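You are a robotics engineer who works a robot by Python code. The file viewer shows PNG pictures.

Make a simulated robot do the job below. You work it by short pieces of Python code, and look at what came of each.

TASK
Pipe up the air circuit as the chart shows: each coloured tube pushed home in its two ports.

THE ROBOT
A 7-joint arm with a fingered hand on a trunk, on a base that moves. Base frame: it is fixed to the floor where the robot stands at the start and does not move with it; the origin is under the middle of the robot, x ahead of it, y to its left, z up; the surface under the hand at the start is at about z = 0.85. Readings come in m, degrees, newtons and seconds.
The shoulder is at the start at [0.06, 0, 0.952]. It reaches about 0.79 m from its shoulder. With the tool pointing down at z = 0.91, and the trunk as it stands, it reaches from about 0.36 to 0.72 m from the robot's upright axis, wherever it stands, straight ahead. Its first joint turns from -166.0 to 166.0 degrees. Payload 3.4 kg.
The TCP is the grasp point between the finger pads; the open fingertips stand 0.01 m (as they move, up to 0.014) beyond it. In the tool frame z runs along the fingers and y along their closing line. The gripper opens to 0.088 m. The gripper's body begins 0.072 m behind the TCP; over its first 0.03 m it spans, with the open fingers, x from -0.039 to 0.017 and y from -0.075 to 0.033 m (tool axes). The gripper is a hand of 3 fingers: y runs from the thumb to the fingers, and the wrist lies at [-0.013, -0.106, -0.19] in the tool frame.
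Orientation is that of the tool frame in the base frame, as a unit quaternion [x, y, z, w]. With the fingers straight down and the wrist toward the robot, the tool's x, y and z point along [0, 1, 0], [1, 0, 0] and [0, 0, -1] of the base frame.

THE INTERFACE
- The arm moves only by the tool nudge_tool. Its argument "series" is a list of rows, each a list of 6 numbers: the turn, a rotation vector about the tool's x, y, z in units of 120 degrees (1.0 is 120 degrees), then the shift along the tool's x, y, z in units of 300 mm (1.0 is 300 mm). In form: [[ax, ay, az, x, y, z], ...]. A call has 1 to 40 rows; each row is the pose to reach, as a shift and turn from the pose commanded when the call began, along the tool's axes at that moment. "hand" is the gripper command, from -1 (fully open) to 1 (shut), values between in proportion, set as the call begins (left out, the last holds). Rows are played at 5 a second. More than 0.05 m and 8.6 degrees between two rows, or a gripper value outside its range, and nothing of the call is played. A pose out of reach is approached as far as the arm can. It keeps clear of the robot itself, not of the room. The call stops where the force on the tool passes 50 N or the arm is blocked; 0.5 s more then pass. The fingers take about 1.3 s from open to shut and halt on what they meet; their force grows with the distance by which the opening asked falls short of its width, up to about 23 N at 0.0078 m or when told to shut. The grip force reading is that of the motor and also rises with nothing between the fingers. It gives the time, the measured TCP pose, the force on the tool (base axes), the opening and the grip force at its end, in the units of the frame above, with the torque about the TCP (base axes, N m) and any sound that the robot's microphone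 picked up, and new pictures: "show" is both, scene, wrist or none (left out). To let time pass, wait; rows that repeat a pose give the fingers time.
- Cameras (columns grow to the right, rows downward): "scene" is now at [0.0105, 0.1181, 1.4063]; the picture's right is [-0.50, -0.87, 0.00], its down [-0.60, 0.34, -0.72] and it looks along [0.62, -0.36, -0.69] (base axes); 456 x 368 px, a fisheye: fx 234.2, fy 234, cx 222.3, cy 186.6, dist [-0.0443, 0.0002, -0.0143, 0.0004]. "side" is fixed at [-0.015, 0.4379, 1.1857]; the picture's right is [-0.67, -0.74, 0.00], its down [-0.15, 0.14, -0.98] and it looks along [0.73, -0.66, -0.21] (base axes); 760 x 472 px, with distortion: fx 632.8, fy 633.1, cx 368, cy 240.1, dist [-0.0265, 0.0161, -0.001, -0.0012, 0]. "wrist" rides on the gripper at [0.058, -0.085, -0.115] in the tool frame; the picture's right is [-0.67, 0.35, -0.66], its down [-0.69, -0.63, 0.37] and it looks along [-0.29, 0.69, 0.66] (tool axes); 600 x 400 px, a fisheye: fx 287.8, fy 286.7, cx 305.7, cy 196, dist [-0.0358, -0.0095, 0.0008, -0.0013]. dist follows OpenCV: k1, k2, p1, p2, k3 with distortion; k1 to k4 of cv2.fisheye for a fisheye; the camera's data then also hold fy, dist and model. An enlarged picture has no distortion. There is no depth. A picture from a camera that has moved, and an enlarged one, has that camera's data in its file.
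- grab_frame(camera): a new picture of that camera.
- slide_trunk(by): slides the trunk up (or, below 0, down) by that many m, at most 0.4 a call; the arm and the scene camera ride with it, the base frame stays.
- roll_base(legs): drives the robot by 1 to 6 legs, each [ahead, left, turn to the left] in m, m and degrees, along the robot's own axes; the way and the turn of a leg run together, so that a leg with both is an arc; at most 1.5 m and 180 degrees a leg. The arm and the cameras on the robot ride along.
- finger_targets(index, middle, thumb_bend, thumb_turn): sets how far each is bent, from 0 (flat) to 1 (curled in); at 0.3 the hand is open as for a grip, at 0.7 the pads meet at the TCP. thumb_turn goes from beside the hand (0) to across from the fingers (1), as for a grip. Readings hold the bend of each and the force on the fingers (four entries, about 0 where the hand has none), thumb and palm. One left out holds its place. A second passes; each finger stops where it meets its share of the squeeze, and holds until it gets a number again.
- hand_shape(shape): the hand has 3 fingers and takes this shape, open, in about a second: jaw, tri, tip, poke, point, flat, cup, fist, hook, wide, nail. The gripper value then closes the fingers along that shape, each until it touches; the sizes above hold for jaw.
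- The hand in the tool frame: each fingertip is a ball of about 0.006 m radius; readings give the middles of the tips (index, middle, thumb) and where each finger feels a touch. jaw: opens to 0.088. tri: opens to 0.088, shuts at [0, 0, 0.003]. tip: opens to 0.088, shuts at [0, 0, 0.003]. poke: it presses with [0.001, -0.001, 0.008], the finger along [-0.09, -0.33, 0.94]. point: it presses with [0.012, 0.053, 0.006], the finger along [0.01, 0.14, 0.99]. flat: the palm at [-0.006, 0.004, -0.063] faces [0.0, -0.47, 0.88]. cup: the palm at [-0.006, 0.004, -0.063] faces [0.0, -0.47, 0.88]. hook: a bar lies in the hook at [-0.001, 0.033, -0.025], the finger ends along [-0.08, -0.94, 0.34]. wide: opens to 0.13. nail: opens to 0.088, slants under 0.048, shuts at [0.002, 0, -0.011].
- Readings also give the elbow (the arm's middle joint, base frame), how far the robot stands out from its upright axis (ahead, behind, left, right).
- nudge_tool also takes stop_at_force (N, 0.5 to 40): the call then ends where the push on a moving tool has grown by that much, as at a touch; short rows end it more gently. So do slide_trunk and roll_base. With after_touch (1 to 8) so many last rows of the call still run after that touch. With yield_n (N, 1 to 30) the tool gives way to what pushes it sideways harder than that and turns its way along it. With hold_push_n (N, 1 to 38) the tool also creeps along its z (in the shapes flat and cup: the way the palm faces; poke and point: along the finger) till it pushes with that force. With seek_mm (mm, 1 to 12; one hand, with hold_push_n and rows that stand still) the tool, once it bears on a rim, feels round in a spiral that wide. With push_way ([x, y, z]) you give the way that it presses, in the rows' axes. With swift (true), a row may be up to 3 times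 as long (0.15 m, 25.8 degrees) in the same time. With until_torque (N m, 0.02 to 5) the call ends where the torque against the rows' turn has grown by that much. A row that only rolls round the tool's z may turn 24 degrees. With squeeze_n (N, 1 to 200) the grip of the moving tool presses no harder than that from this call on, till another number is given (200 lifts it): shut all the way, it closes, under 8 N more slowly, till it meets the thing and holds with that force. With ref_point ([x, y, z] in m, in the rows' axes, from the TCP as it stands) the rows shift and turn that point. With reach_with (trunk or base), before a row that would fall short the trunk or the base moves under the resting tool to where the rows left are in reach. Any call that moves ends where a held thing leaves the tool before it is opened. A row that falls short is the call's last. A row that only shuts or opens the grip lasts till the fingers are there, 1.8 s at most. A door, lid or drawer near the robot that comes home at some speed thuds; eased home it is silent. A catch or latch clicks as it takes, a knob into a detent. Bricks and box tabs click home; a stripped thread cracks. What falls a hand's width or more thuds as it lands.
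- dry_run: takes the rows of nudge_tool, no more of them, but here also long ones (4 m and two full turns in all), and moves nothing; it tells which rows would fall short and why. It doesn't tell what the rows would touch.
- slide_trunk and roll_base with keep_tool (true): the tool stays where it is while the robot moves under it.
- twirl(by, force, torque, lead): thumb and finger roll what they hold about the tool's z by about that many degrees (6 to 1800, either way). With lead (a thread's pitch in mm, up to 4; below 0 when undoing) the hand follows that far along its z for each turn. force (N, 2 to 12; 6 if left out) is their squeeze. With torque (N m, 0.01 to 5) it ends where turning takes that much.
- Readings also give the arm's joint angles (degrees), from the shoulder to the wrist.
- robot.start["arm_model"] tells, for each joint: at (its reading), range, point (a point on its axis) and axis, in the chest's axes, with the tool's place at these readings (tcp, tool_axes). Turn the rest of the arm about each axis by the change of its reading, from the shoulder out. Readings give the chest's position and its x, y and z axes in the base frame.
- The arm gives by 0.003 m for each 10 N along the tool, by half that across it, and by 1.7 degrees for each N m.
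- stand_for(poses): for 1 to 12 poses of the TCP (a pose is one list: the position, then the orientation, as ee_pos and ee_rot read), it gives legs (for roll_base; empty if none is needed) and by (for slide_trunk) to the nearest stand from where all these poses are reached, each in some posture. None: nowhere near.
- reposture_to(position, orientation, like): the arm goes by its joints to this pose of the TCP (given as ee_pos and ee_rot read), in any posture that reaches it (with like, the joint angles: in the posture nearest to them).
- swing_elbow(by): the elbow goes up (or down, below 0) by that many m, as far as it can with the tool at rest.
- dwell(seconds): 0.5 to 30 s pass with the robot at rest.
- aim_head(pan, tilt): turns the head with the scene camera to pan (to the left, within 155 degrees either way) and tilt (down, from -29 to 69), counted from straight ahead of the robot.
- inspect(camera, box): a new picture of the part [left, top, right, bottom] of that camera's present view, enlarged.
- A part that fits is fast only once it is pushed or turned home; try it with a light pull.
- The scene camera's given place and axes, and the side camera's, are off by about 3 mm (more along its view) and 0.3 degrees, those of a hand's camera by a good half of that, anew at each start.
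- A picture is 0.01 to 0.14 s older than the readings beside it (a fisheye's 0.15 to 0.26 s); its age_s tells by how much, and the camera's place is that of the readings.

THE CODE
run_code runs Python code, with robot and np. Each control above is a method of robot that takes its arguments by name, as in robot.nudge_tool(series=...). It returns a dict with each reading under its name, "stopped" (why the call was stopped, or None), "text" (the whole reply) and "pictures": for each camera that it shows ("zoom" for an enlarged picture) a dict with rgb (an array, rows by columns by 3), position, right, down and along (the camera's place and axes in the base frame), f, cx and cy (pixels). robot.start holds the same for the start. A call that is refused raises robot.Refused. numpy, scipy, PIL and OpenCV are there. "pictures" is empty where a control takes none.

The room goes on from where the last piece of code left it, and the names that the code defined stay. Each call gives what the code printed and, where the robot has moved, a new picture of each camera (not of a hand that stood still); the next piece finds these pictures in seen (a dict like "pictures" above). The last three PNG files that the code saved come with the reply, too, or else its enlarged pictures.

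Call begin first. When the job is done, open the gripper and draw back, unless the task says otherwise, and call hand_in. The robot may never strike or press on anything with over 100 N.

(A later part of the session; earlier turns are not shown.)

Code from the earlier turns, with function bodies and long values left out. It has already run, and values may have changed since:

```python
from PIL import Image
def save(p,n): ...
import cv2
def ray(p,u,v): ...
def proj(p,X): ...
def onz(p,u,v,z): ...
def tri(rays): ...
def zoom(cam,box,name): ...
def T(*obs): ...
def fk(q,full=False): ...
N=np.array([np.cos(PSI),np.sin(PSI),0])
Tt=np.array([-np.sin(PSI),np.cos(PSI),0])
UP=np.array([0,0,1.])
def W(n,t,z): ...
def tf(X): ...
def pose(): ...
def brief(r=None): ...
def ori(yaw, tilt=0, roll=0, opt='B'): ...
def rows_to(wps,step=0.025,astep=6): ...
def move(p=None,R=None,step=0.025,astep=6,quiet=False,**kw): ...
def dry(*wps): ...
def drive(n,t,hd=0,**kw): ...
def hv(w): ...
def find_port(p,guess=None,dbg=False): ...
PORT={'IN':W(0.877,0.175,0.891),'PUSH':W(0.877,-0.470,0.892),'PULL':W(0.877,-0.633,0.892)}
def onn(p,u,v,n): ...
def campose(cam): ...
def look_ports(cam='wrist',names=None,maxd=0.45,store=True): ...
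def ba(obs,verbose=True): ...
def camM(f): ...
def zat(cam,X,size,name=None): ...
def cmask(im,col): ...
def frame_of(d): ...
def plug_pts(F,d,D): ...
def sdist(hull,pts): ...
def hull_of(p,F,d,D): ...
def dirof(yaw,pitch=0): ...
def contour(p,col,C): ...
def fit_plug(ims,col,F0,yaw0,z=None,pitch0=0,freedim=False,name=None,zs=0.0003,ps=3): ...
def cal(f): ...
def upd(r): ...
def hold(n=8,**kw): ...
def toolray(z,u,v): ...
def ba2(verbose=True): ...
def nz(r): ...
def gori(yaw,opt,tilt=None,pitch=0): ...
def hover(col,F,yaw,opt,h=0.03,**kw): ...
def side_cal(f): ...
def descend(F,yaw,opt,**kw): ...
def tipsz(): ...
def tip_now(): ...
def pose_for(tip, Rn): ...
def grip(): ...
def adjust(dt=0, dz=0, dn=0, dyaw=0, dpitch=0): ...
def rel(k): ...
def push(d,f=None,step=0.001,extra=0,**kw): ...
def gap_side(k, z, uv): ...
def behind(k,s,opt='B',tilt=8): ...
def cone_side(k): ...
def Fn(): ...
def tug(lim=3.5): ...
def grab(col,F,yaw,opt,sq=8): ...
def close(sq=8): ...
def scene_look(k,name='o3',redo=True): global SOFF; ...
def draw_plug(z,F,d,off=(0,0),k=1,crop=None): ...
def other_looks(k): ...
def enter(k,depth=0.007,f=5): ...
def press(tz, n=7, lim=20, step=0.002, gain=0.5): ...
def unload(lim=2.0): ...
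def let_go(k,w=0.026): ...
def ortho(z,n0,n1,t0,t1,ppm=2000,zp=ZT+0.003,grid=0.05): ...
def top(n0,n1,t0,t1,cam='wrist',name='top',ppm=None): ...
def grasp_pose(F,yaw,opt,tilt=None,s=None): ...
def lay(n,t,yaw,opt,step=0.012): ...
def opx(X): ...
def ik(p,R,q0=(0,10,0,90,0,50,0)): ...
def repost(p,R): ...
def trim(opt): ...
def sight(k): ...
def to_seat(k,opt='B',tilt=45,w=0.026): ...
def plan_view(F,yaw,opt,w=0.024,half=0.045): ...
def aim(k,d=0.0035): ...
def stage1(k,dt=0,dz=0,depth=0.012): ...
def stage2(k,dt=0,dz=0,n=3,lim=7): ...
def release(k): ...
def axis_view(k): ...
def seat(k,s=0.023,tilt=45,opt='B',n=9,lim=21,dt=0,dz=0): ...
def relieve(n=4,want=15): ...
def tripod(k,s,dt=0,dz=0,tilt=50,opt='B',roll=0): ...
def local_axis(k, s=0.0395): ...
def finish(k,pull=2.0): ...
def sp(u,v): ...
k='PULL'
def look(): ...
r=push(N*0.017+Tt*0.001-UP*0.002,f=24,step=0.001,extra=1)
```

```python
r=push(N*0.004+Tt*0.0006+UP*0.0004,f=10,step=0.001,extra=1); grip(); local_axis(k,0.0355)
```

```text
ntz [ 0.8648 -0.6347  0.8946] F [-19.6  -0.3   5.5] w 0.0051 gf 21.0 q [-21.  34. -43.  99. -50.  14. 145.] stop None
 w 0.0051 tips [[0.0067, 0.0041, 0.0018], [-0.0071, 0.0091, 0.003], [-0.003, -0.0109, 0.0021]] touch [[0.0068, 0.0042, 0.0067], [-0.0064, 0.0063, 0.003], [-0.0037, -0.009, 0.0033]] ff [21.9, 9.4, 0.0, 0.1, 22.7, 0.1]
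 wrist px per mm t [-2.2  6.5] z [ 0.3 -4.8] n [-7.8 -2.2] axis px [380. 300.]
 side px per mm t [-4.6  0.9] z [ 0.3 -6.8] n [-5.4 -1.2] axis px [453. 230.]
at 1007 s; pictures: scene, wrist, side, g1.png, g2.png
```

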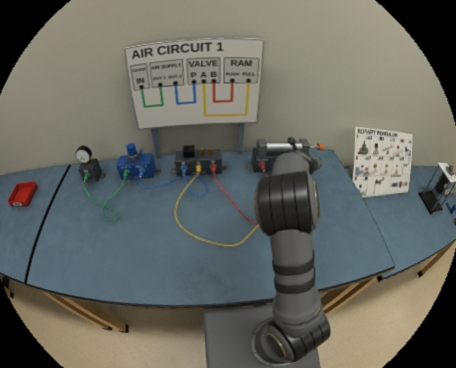

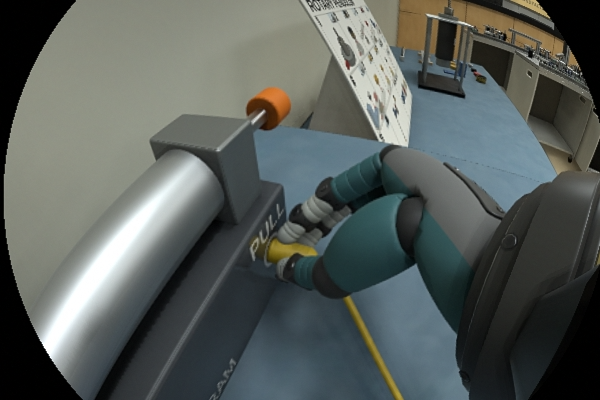

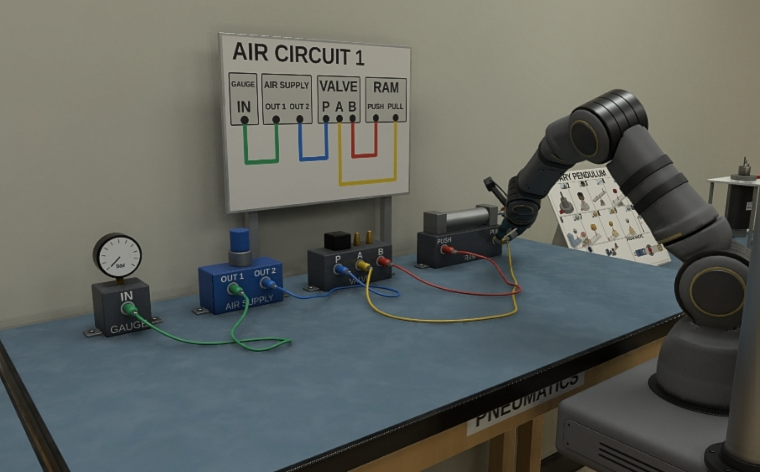

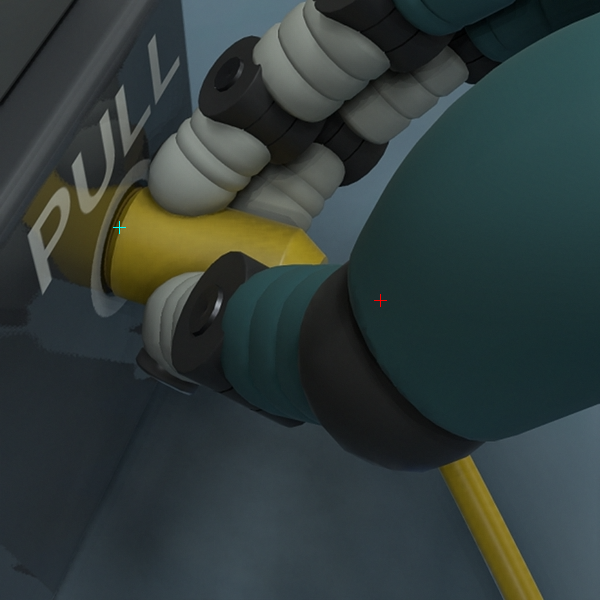

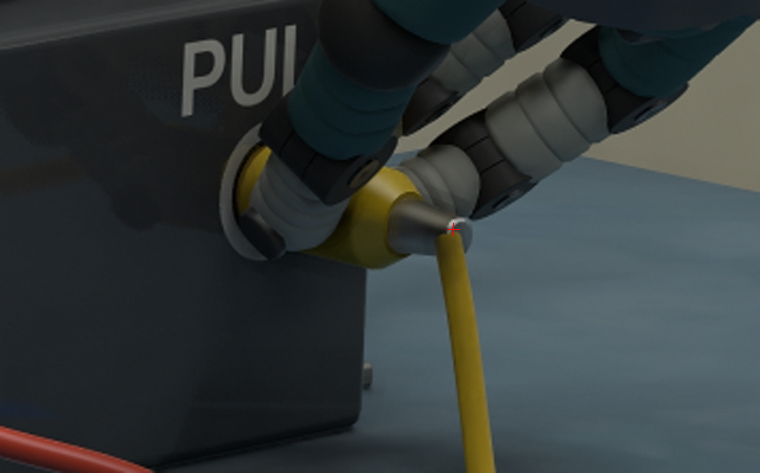

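```python
finish(k,0.8)
```

```text
ntz [ 0.8652 -0.6343  0.8958] F [-6.2 -2.3  7.8] w 0.0043 gf 20.8 q [-23.  34. -45. 100. -50.  12. 146.] stop None
ntz [ 0.8643 -0.6332  0.8951] F [-1.3 -2.9  8.5] w 0.0042 gf 21.3 q [-24.  34. -46. 100. -50.  12. 146.] stop None
ntz [ 0.8639 -0.6329  0.8947] F [-0.4 -2.2  7.5] w 0.0046 gf 20.9 q [-24.  34. -46. 100. -51.  12. 146.] stop None
ntz [ 0.8633 -0.6328  0.8941] F [ 0.9 -2.5  7.6] w 0.0046 gf 21.1 q [-24.  34. -46. 100. -51.  12. 146.] stop None
pull held 0.9
ntz [ 0.8637 -0.6329  0.8957] F [ 0.4 -0.6 -0.3] w 0.0263 gf 0.0 q [-24.  34. -46. 101. -51.  12. 146.] stop None
 tips [[0.0086, 0.0186, 0.0036], [-0.0081, 0.0193, 0.0032], [0.0001, -0.0198, 0.0024]] touch None ff [0.0, 0.0, 0.1, 0.1, 0.1, 0.0]
ntz [ 0.8497 -0.6328  0.9372] F [-1.1  0.   0.9] w 0.0263 gf 0.1 q [-22.  24. -43. 102. -49.  18. 138.] stop None
at 1016 s; pictures: scene, wrist, side, g2.png, g1.png
```

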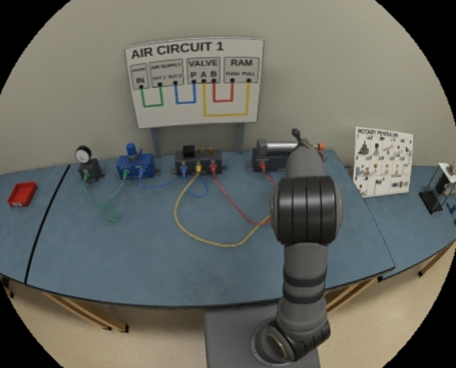

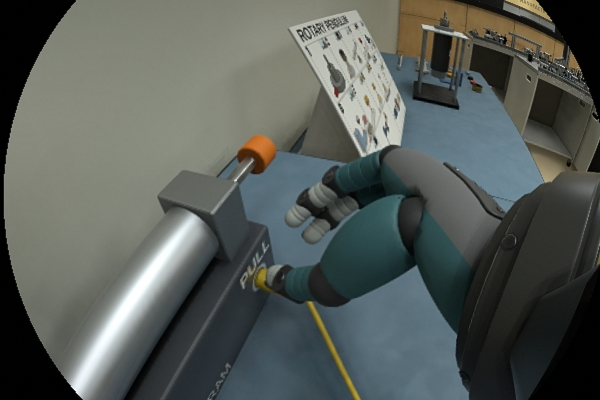

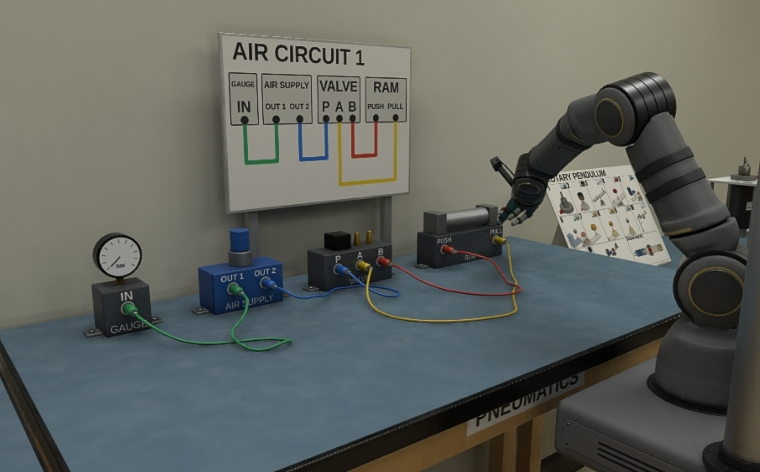

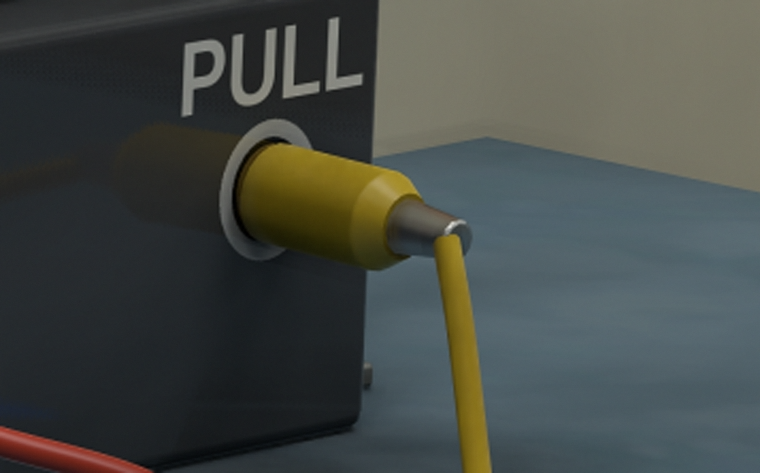

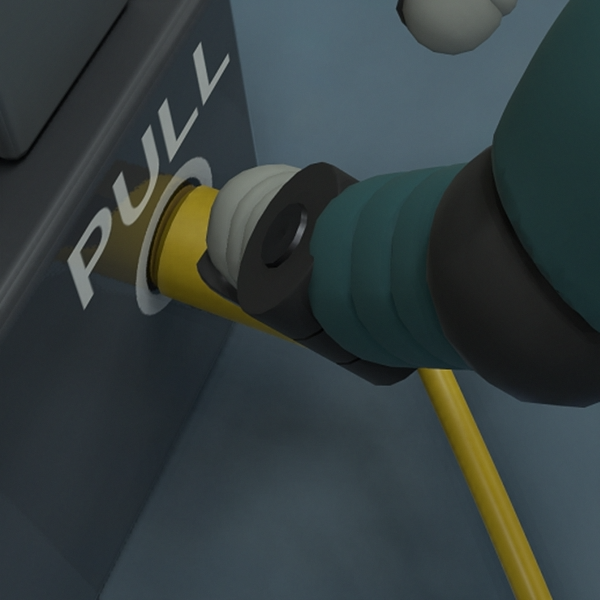

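```python
p,R=pose()
move(p-N*0.006-UP*0.01,R,step=0.006)
tripod(k,0.0215,0.8,1.3,tilt=46,opt='A')
r=hold(8,hand=1,squeeze_n=11); grip()
local_axis(k,0.0355)
```

```text
ntz [ 0.8428 -0.6318  0.929 ] F [0.4 0.1 0.4] w 0.0263 gf 0.0 q [-25.  24. -46. 104. -52.  16. 141.] stop None
ntz [ 0.8564 -0.6327  0.8934] F [0.3 0.2 0.3] w 0.0263 gf 0.1 q [-26.  33. -48. 102. -51.  11. 146.] stop None
ntz [ 0.8563 -0.6331  0.8937] F [ 0.1 -1.6  1.1] w 0.0084 gf 10.9 q [-26.  33. -48. 102. -51.  11. 146.] stop None
 tips [[0.0077, 0.008, 0.0032], [-0.0062, 0.0087, 0.0034], [0.0001, -0.0113, 0.0025]] touch [[0.0067, 0.0044, 0.0053], [-0.0048, 0.0061, 0.004], [0.0003, -0.0072, 0.0037]] ff [5.6, 5.3, 0.0, 0.0, 8.9, 0.0]
 w 0.0084 tips [[0.0077, 0.008, 0.0032], [-0.0062, 0.0087, 0.0034], [0.0001, -0.0113, 0.0025]] touch [[0.0067, 0.0044, 0.0053], [-0.0048, 0.0061, 0.004], [0.0003, -0.0072, 0.0037]] ff [5.6, 5.3, 0.0, 0.0, 8.9, 0.0]
 wrist px per mm t [-2.6  6.3] z [ 0. -5.] n [-7.7 -2.2] axis px [387. 303.]
 side px per mm t [-4.6  0.9] z [ 0.3 -6.8] n [-5.4 -1.2] axis px [453. 230.]
at 1022 s; pictures: scene, wrist, side, g1.png, g2.png
```

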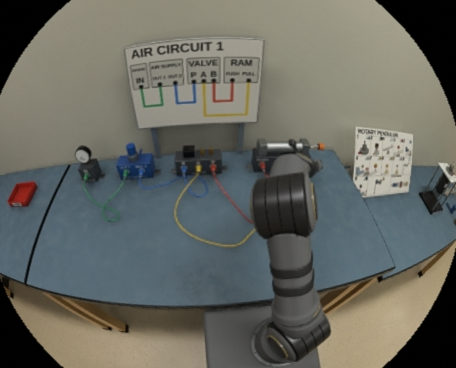

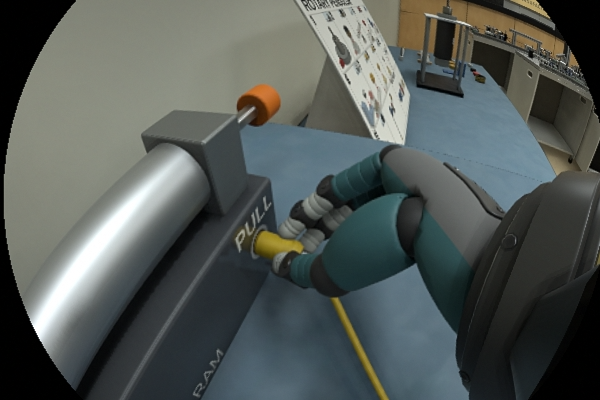

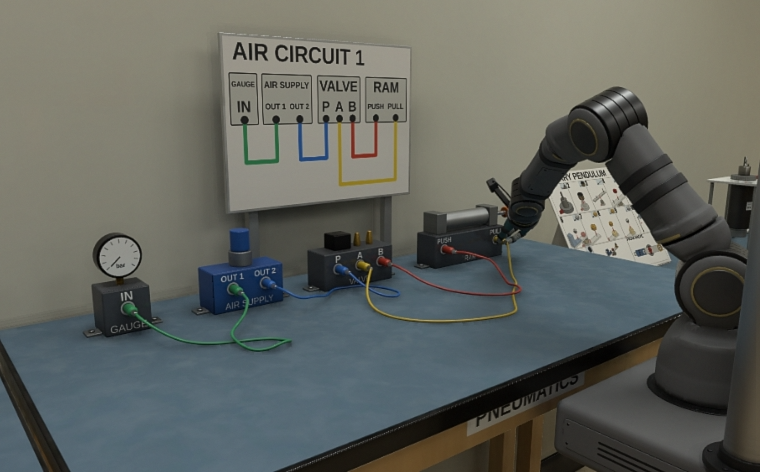

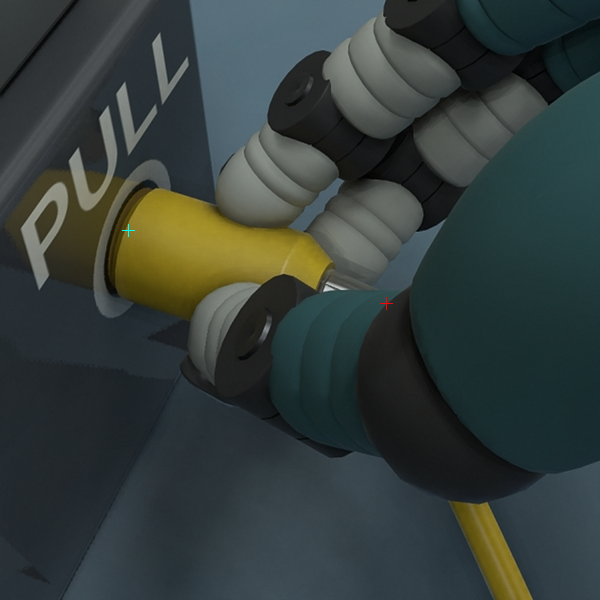

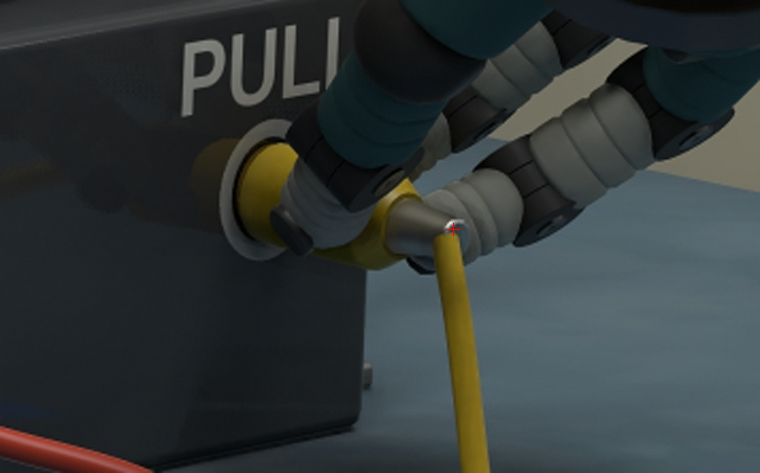

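```python
r=hold(6,hand=1,squeeze_n=21)
r=push(N*0.009+Tt*0.0002-UP*0.0008,f=21,step=0.001,extra=1); grip(); local_axis(k,0.0355)
```

```text
ntz [ 0.8557 -0.6335  0.8935] F [-2.7 -2.  -0.1] w 0.005 gf 20.9 q [-26.  33. -48. 102. -51.  12. 146.] stop None
 tips [[0.0071, 0.0074, 0.0022], [-0.005, 0.0097, 0.003], [0.0022, -0.01, 0.0011]] touch [[0.006, 0.0053, 0.0054], [-0.0032, 0.0058, 0.0062], [0.0009, -0.0066, 0.003]] ff [10.6, 19.1, 0.0, 0.0, 19.3, 0.0]
ntz [ 0.8563 -0.6354  0.8956] F [-16.4   0.3   5.6] w 0.0058 gf 21.2 q [-24.  33. -46. 101. -50.  12. 145.] stop None
 w 0.0058 tips [[0.0079, 0.0038, 0.0017], [-0.0078, 0.008, 0.003], [-0.0011, -0.0111, 0.0017]] touch [[0.0048, 0.0048, 0.0068], [-0.0071, 0.0062, 0.0041], [-0.0013, -0.0082, 0.003]] ff [9.3, 14.8, 0.1, 0.0, 20.2, 0.1]
 wrist px per mm t [-2.5  6.4] z [ 0.  -4.9] n [-7.7 -2.2] axis px [388. 302.]
 side px per mm t [-4.6  0.9] z [ 0.3 -6.8] n [-5.4 -1.2] axis px [453. 230.]
at 1026 s; pictures: scene, wrist, side, g1.png, g2.png
```

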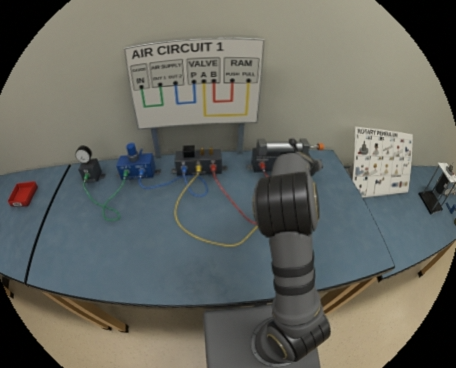

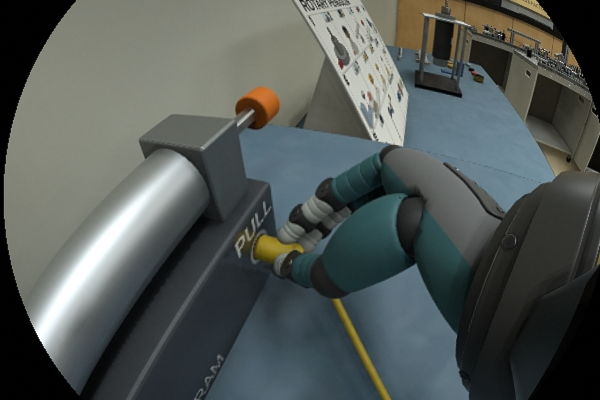

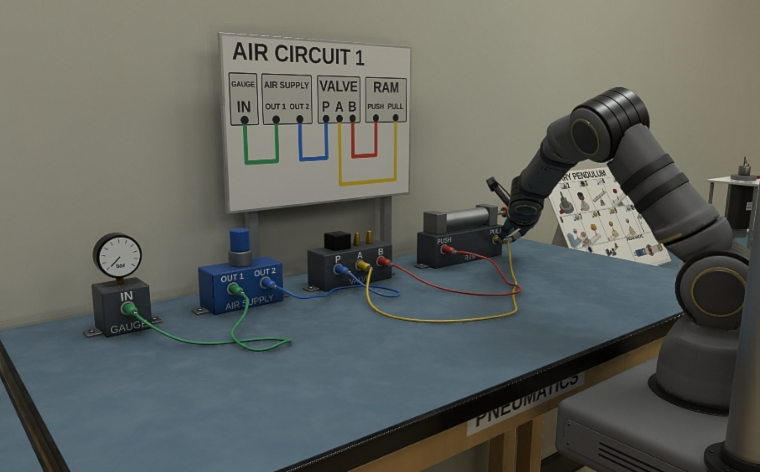

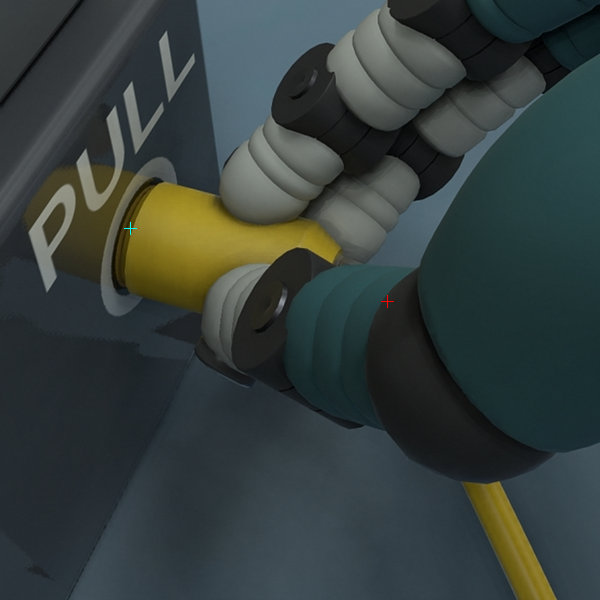

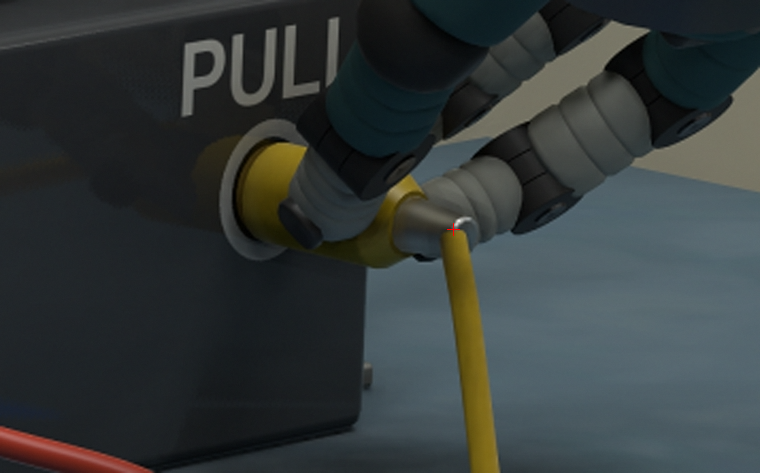

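```python
r=push(-N*0.006+UP*0.0008,f=30,step=0.001,extra=1)
r=hold(6,hand=hv(0.026))
p,R=pose(); move(p+UP*0.045-N*0.02,R,step=0.008)
move(W(0.80,-0.634,0.96),gori(0,'A'),step=0.015)
def gaplook(k,name,h=0.945,ncam=0.872,dt=-0.05):
    R=gori(0,'A'); c=R@np.array([0.058,-0.085,-0.115])
    cn=c@N
    p=W(ncam-cn,tf(PORT[k])[1]+dt,h)
    move(p,R,step=0.02)
    z=zat('wrist',PORT[k]-N*0.008,0.04)
    Image.fromarray(np.clip(z['rgb']*1.6,0,255).astype(np.uint8)).save(name+'.png')
    a=np.array(proj(z,PORT[k])); b=np.array(proj(z,PORT[k]-N*0.001)); print(k,'px/mm',np.round(b-a,1),'cam',np.round(tf(np.array(z['position'])),3))
    return z
gaplook('PULL','a1'); None
```

```text
ntz [ 0.8562 -0.6348  0.8936] F [-7.4 -1.4  2.8] w 0.0044 gf 21.6 q [-25.  33. -47. 102. -50.  12. 146.] stop None
ntz [ 0.857  -0.6338  0.8942] F [ 0.7 -0.4 -0.3] w 0.0272 gf 0.1 q [-25.  33. -48. 102. -50.  12. 146.] stop None
 tips [[0.0081, 0.0184, 0.0031], [-0.0071, 0.0189, 0.0034], [0.0008, -0.0198, 0.002]] touch None ff [0.1, 0.0, 0.0, 0.0, 0.1, 0.0]
ntz [ 0.8396 -0.632   0.9374] F [ 0.5 -0.7  0.1] w 0.0272 gf 0.0 q [-26.  22. -46. 104. -50.  17. 138.] stop None
ntz [ 0.7982 -0.6356  0.9605] F [ 0.4 -0.5 -0.7] w 0.0272 gf 0.0 q [ -8.  29. -27.  74. -27.  66.  86.] stop None
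ntz [ 0.8273 -0.684   0.9445] F [-0.3 -1.  -0.7] w 0.0272 gf 0.1 q [  1.  40. -26.  60. -22.  66.  80.] stop None
PULL px/mm [9.4 6.1] cam [ 0.874 -0.589  1.06 ]
at 1036 s; pictures: scene, wrist, side, a1.png
```

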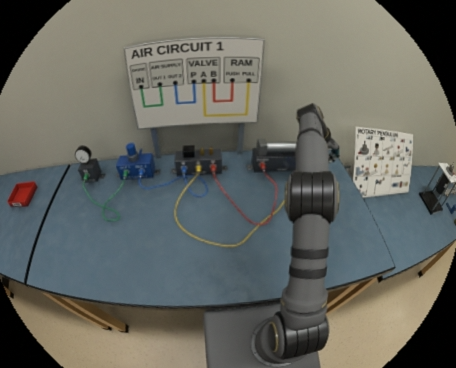

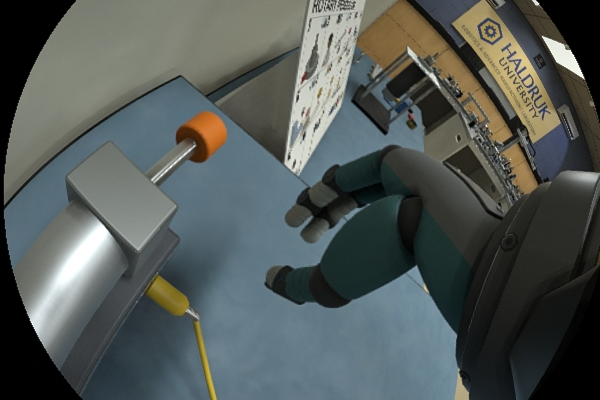

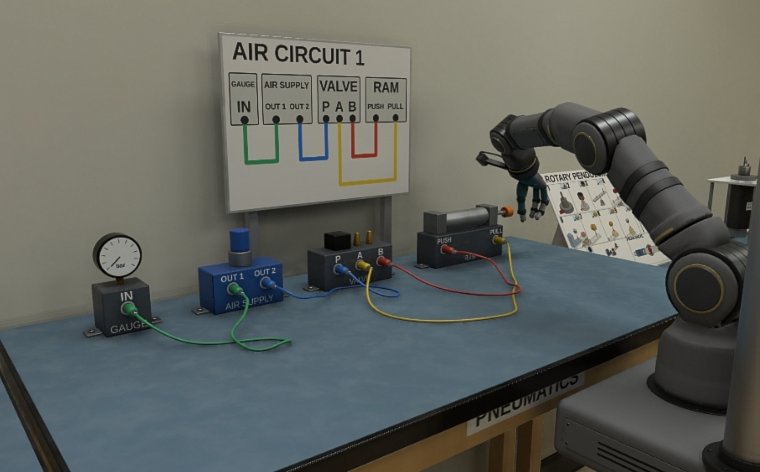

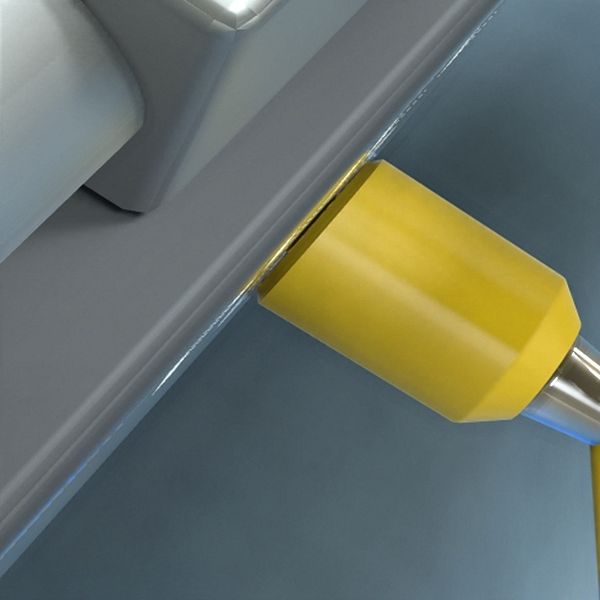

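```python
ims=[]
for kk in ('PUSH','B','A','P'):
    z=gaplook(kk,'tmp',h=0.955)
    im=np.clip(z['rgb']*1.6,0,255).astype(np.uint8)
    im=np.ascontiguousarray(im[80:520,80:520]); cv2.putText(im,kk,(10,30),cv2.FONT_HERSHEY_SIMPLEX,1,(255,255,255),2); ims.append(im)
Image.fromarray(np.vstack([np.hstack(ims[:2]),np.hstack(ims[2:])])).save('a1.png')
```

```text
ntz [ 0.8261 -0.5233  0.9554] F [ 0.9 -0.8  0.5] w 0.0272 gf 0.0 q [-19.  34. -26.  67. -27.  76.  96.] stop None
PUSH px/mm [9.2 6.1] cam [ 0.872 -0.427  1.071]
ntz [ 0.8261 -0.3541  0.9556] F [-0.2  0.8 -0.3] w 0.0272 gf 0.0 q [-32.  47. -22.  45. -24.  96. 106.] stop None
B px/mm [9.4 6.1] cam [ 0.873 -0.258  1.071]
ntz [ 0.8259 -0.3027  0.9546] F [-0.2 -1.1 -0.5] w 0.0272 gf 0.0 q [-31.  59. -20.  23. -23. 108. 106.] stop None
A px/mm [9.4 6.1] cam [ 0.873 -0.208  1.071]
ntz [ 0.8264 -0.2962  0.955 ] F [ 0.5 -0.5  0.6] w 0.0272 gf 0.0 q [-29.  65. -12.  12. -30. 113. 106.] stop None
P px/mm [7.5 4. ] cam [ 0.874 -0.201  1.071]
at 1043 s; pictures: scene, wrist, side, tmp.png, a1.png
```

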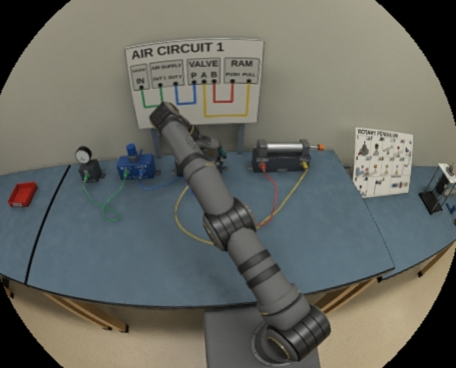

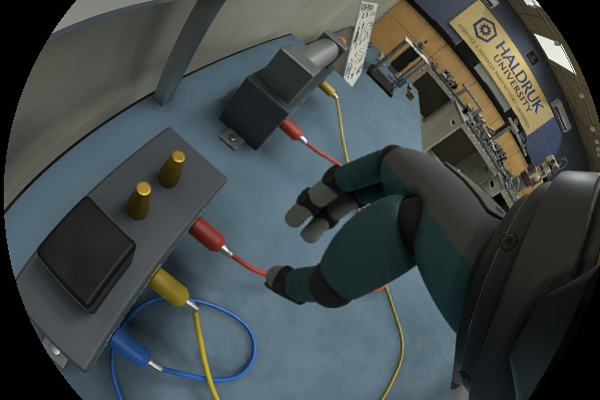

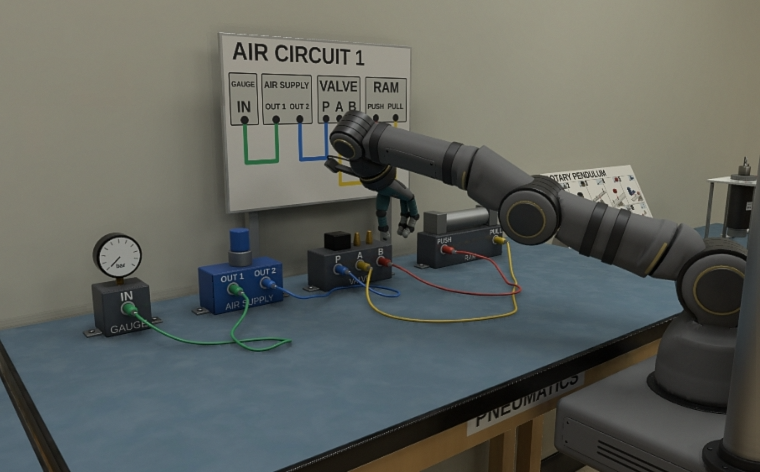

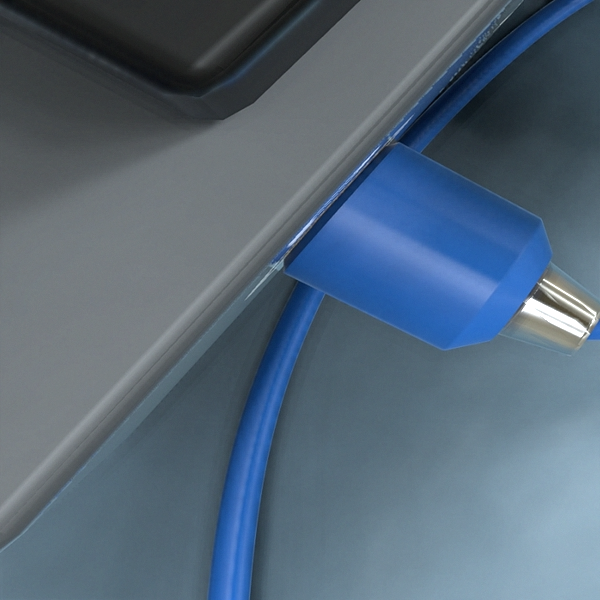

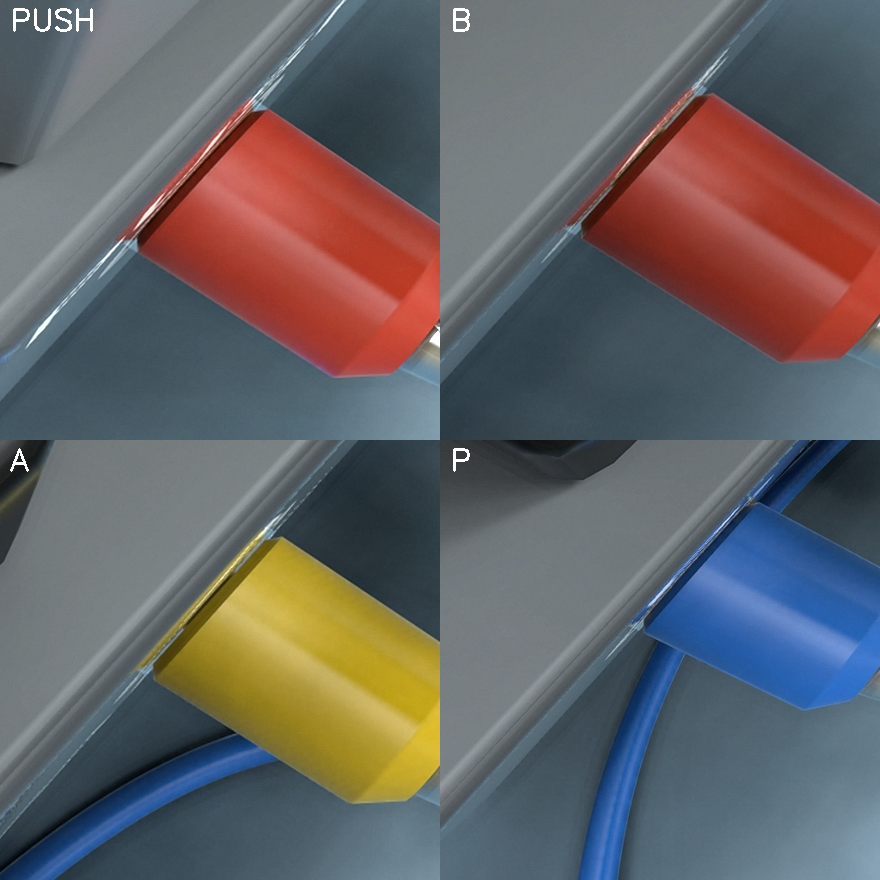

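```python
move(W(0.76,-0.42,1.0),gori(0,'A'),step=0.02)
drive(0.25,-0.03)
ims=[]
for kk in [x for x in ('OUT2','OUT1','IN')]:
    z=gaplook(kk,'tmp',h=0.96,dt=-0.05 if kk!='IN' else -0.075)
    im=np.clip(z['rgb']*1.6,0,255).astype(np.uint8)
    im=np.ascontiguousarray(im[80:520,80:520]); cv2.putText(im,kk,(10,30),cv2.FONT_HERSHEY_SIMPLEX,1,(255,255,255),2); ims.append(im)
Image.fromarray(np.hstack(ims)).save('a1.png')
```

```text
ntz [ 0.7592 -0.4186  0.9979] F [ 0.3 -0.2 -0.4] w 0.0272 gf 0.0 q [-35.  21. -24.  77. -32.  88. 108.] stop None
base [ 0.2474 -0.022 ] -4.3 None
ntz [ 0.8269 -0.1031  0.9591] F [ 0.2 -0.3  0. ] w 0.0272 gf 0.0 q [-19.  36. -25.  64. -26.  78.  95.] stop None
OUT2 px/mm [9.3 6.2] cam [ 0.873 -0.007  1.075]
ntz [ 0.8259 -0.0436  0.9606] F [ 0.8 -0.1  0.3] w 0.0272 gf 0.1 q [-24.  38. -24.  59. -26.  84. 100.] stop None
OUT1 px/mm [9.3 6. ] cam [0.873 0.052 1.077]
ntz [0.8266 0.1012 0.9585] F [-0.1  0.2  0.6] w 0.0272 gf 0.1 q [-31.  58. -21.  24. -23. 106. 105.] stop None
IN px/mm [8.3 4.9] cam [0.872 0.197 1.074]
at 1053 s; pictures: scene, wrist, side, tmp.png, a1.png
```

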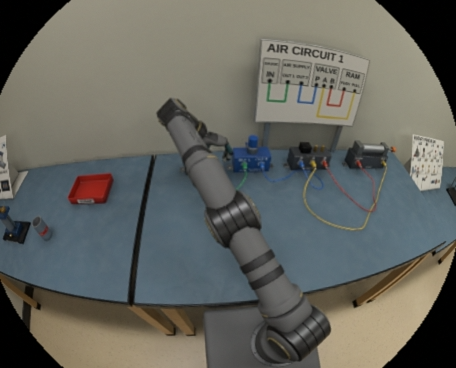

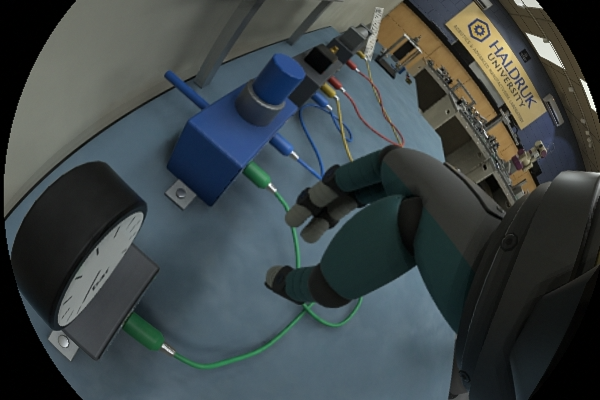

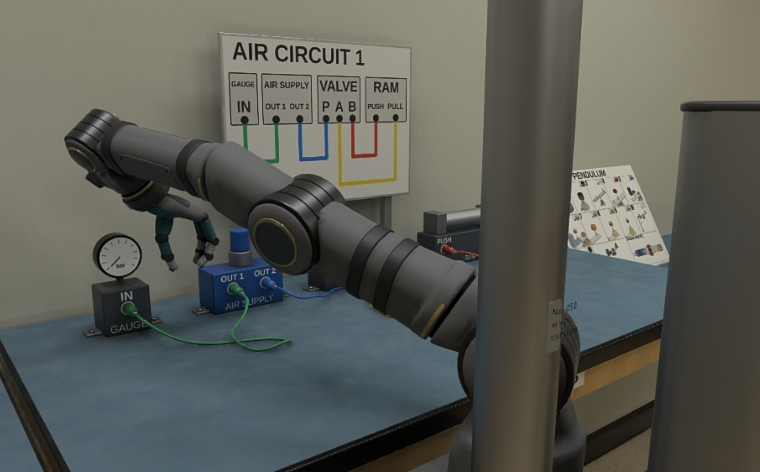

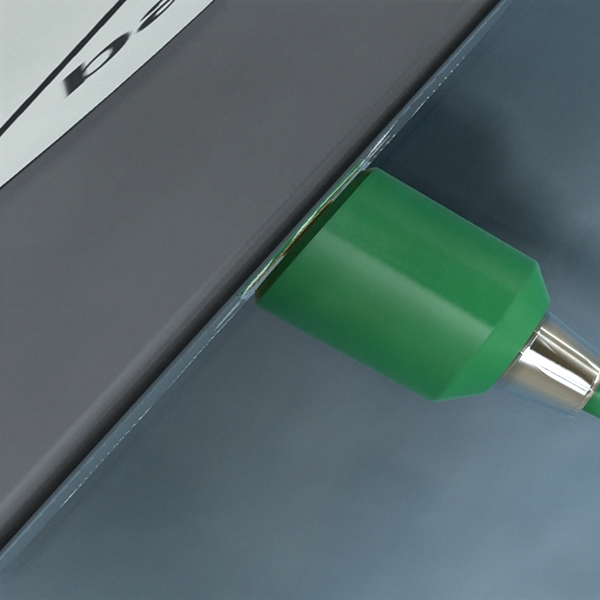

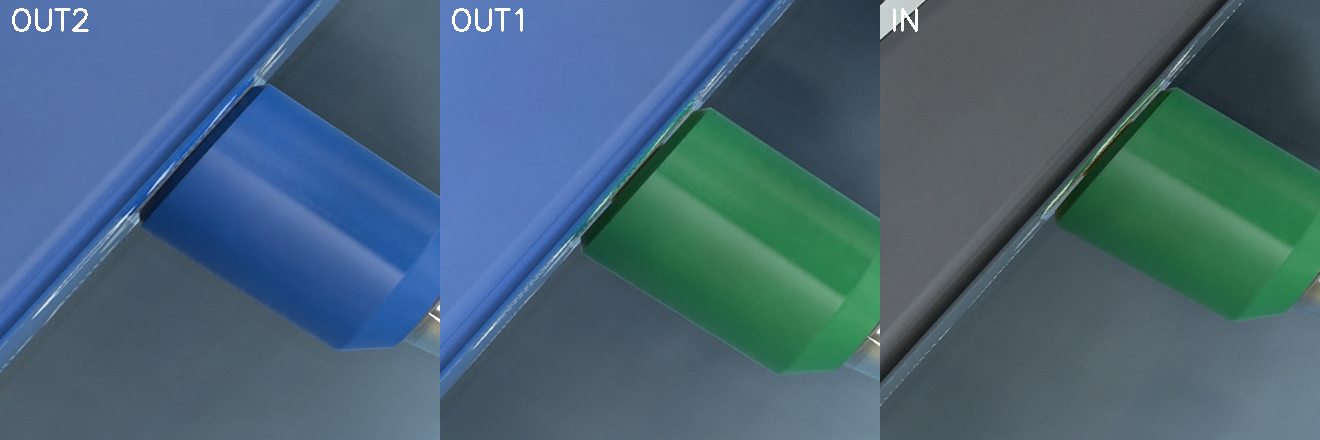

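```python
move(W(0.76,-0.03,1.04),gori(0,'A'),step=0.02)
upd(robot.hand_shape(shape='jaw'))
move(W(0.76,-0.06,1.08),gori(60,'A'),hand=-1)
drive(-0.05,-0.25)
upd(robot.dwell(seconds=2)); brief()
zoom('side',[80,25,540,365],'a1'); None
```

```text
ntz [ 0.7613 -0.0299  1.0426] F [-0.3 -0.2  0. ] w 0.0272 gf 0.0 q [-32.  23. -27.  67. -30.  93.  99.] stop None
ntz [ 0.7604 -0.059   1.0785] F [-0.4  0.4  0.3] w 0.0861 gf 0.0 q [-27.  -2. -28.  90. -18.  55.  36.] stop None
base [-0.042  -0.2485] -4.7 None
ntz [ 0.4681 -0.2903  1.0792] F [ 0.1 -0.3  0.5] w 0.0861 gf 0.1 q [-27.  -2. -28.  90. -18.  55.  36.] stop None
at 1064 s; pictures: scene, wrist, side, a1.png
```

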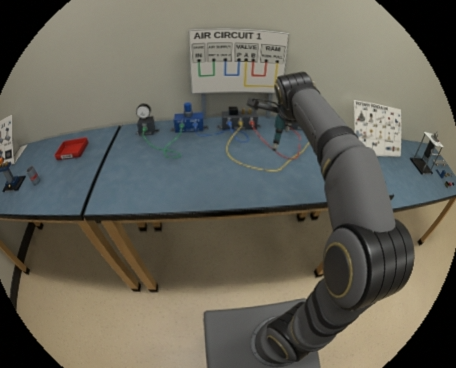

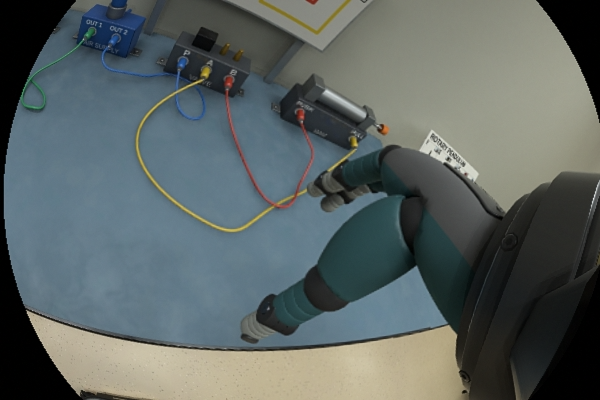

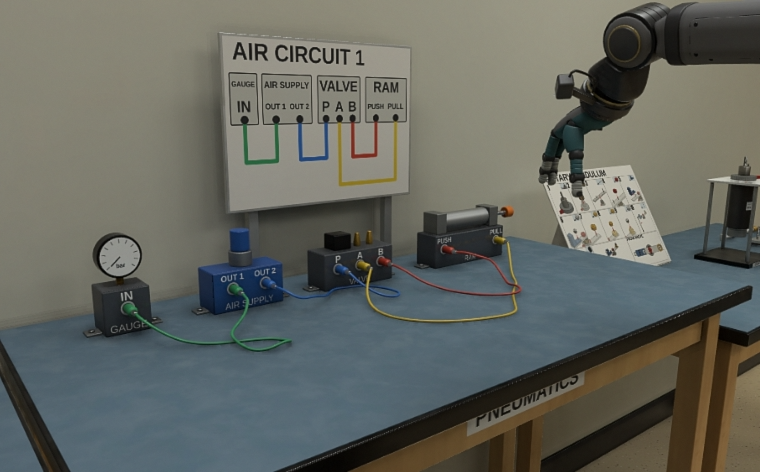

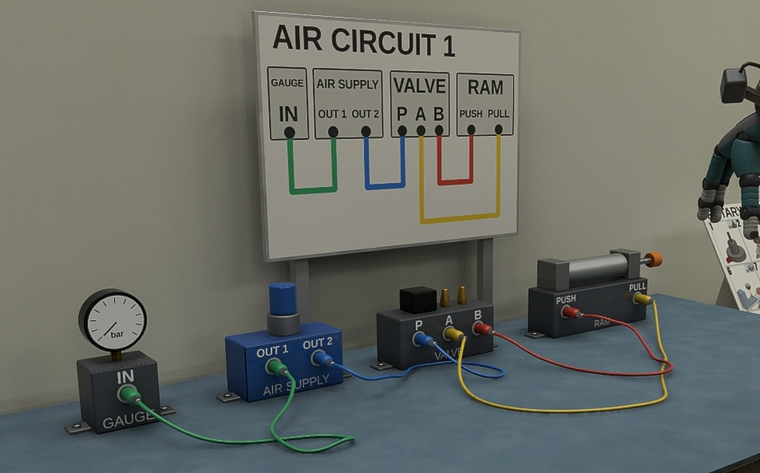

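Request:
hand_in()

```text
Handed in.
```

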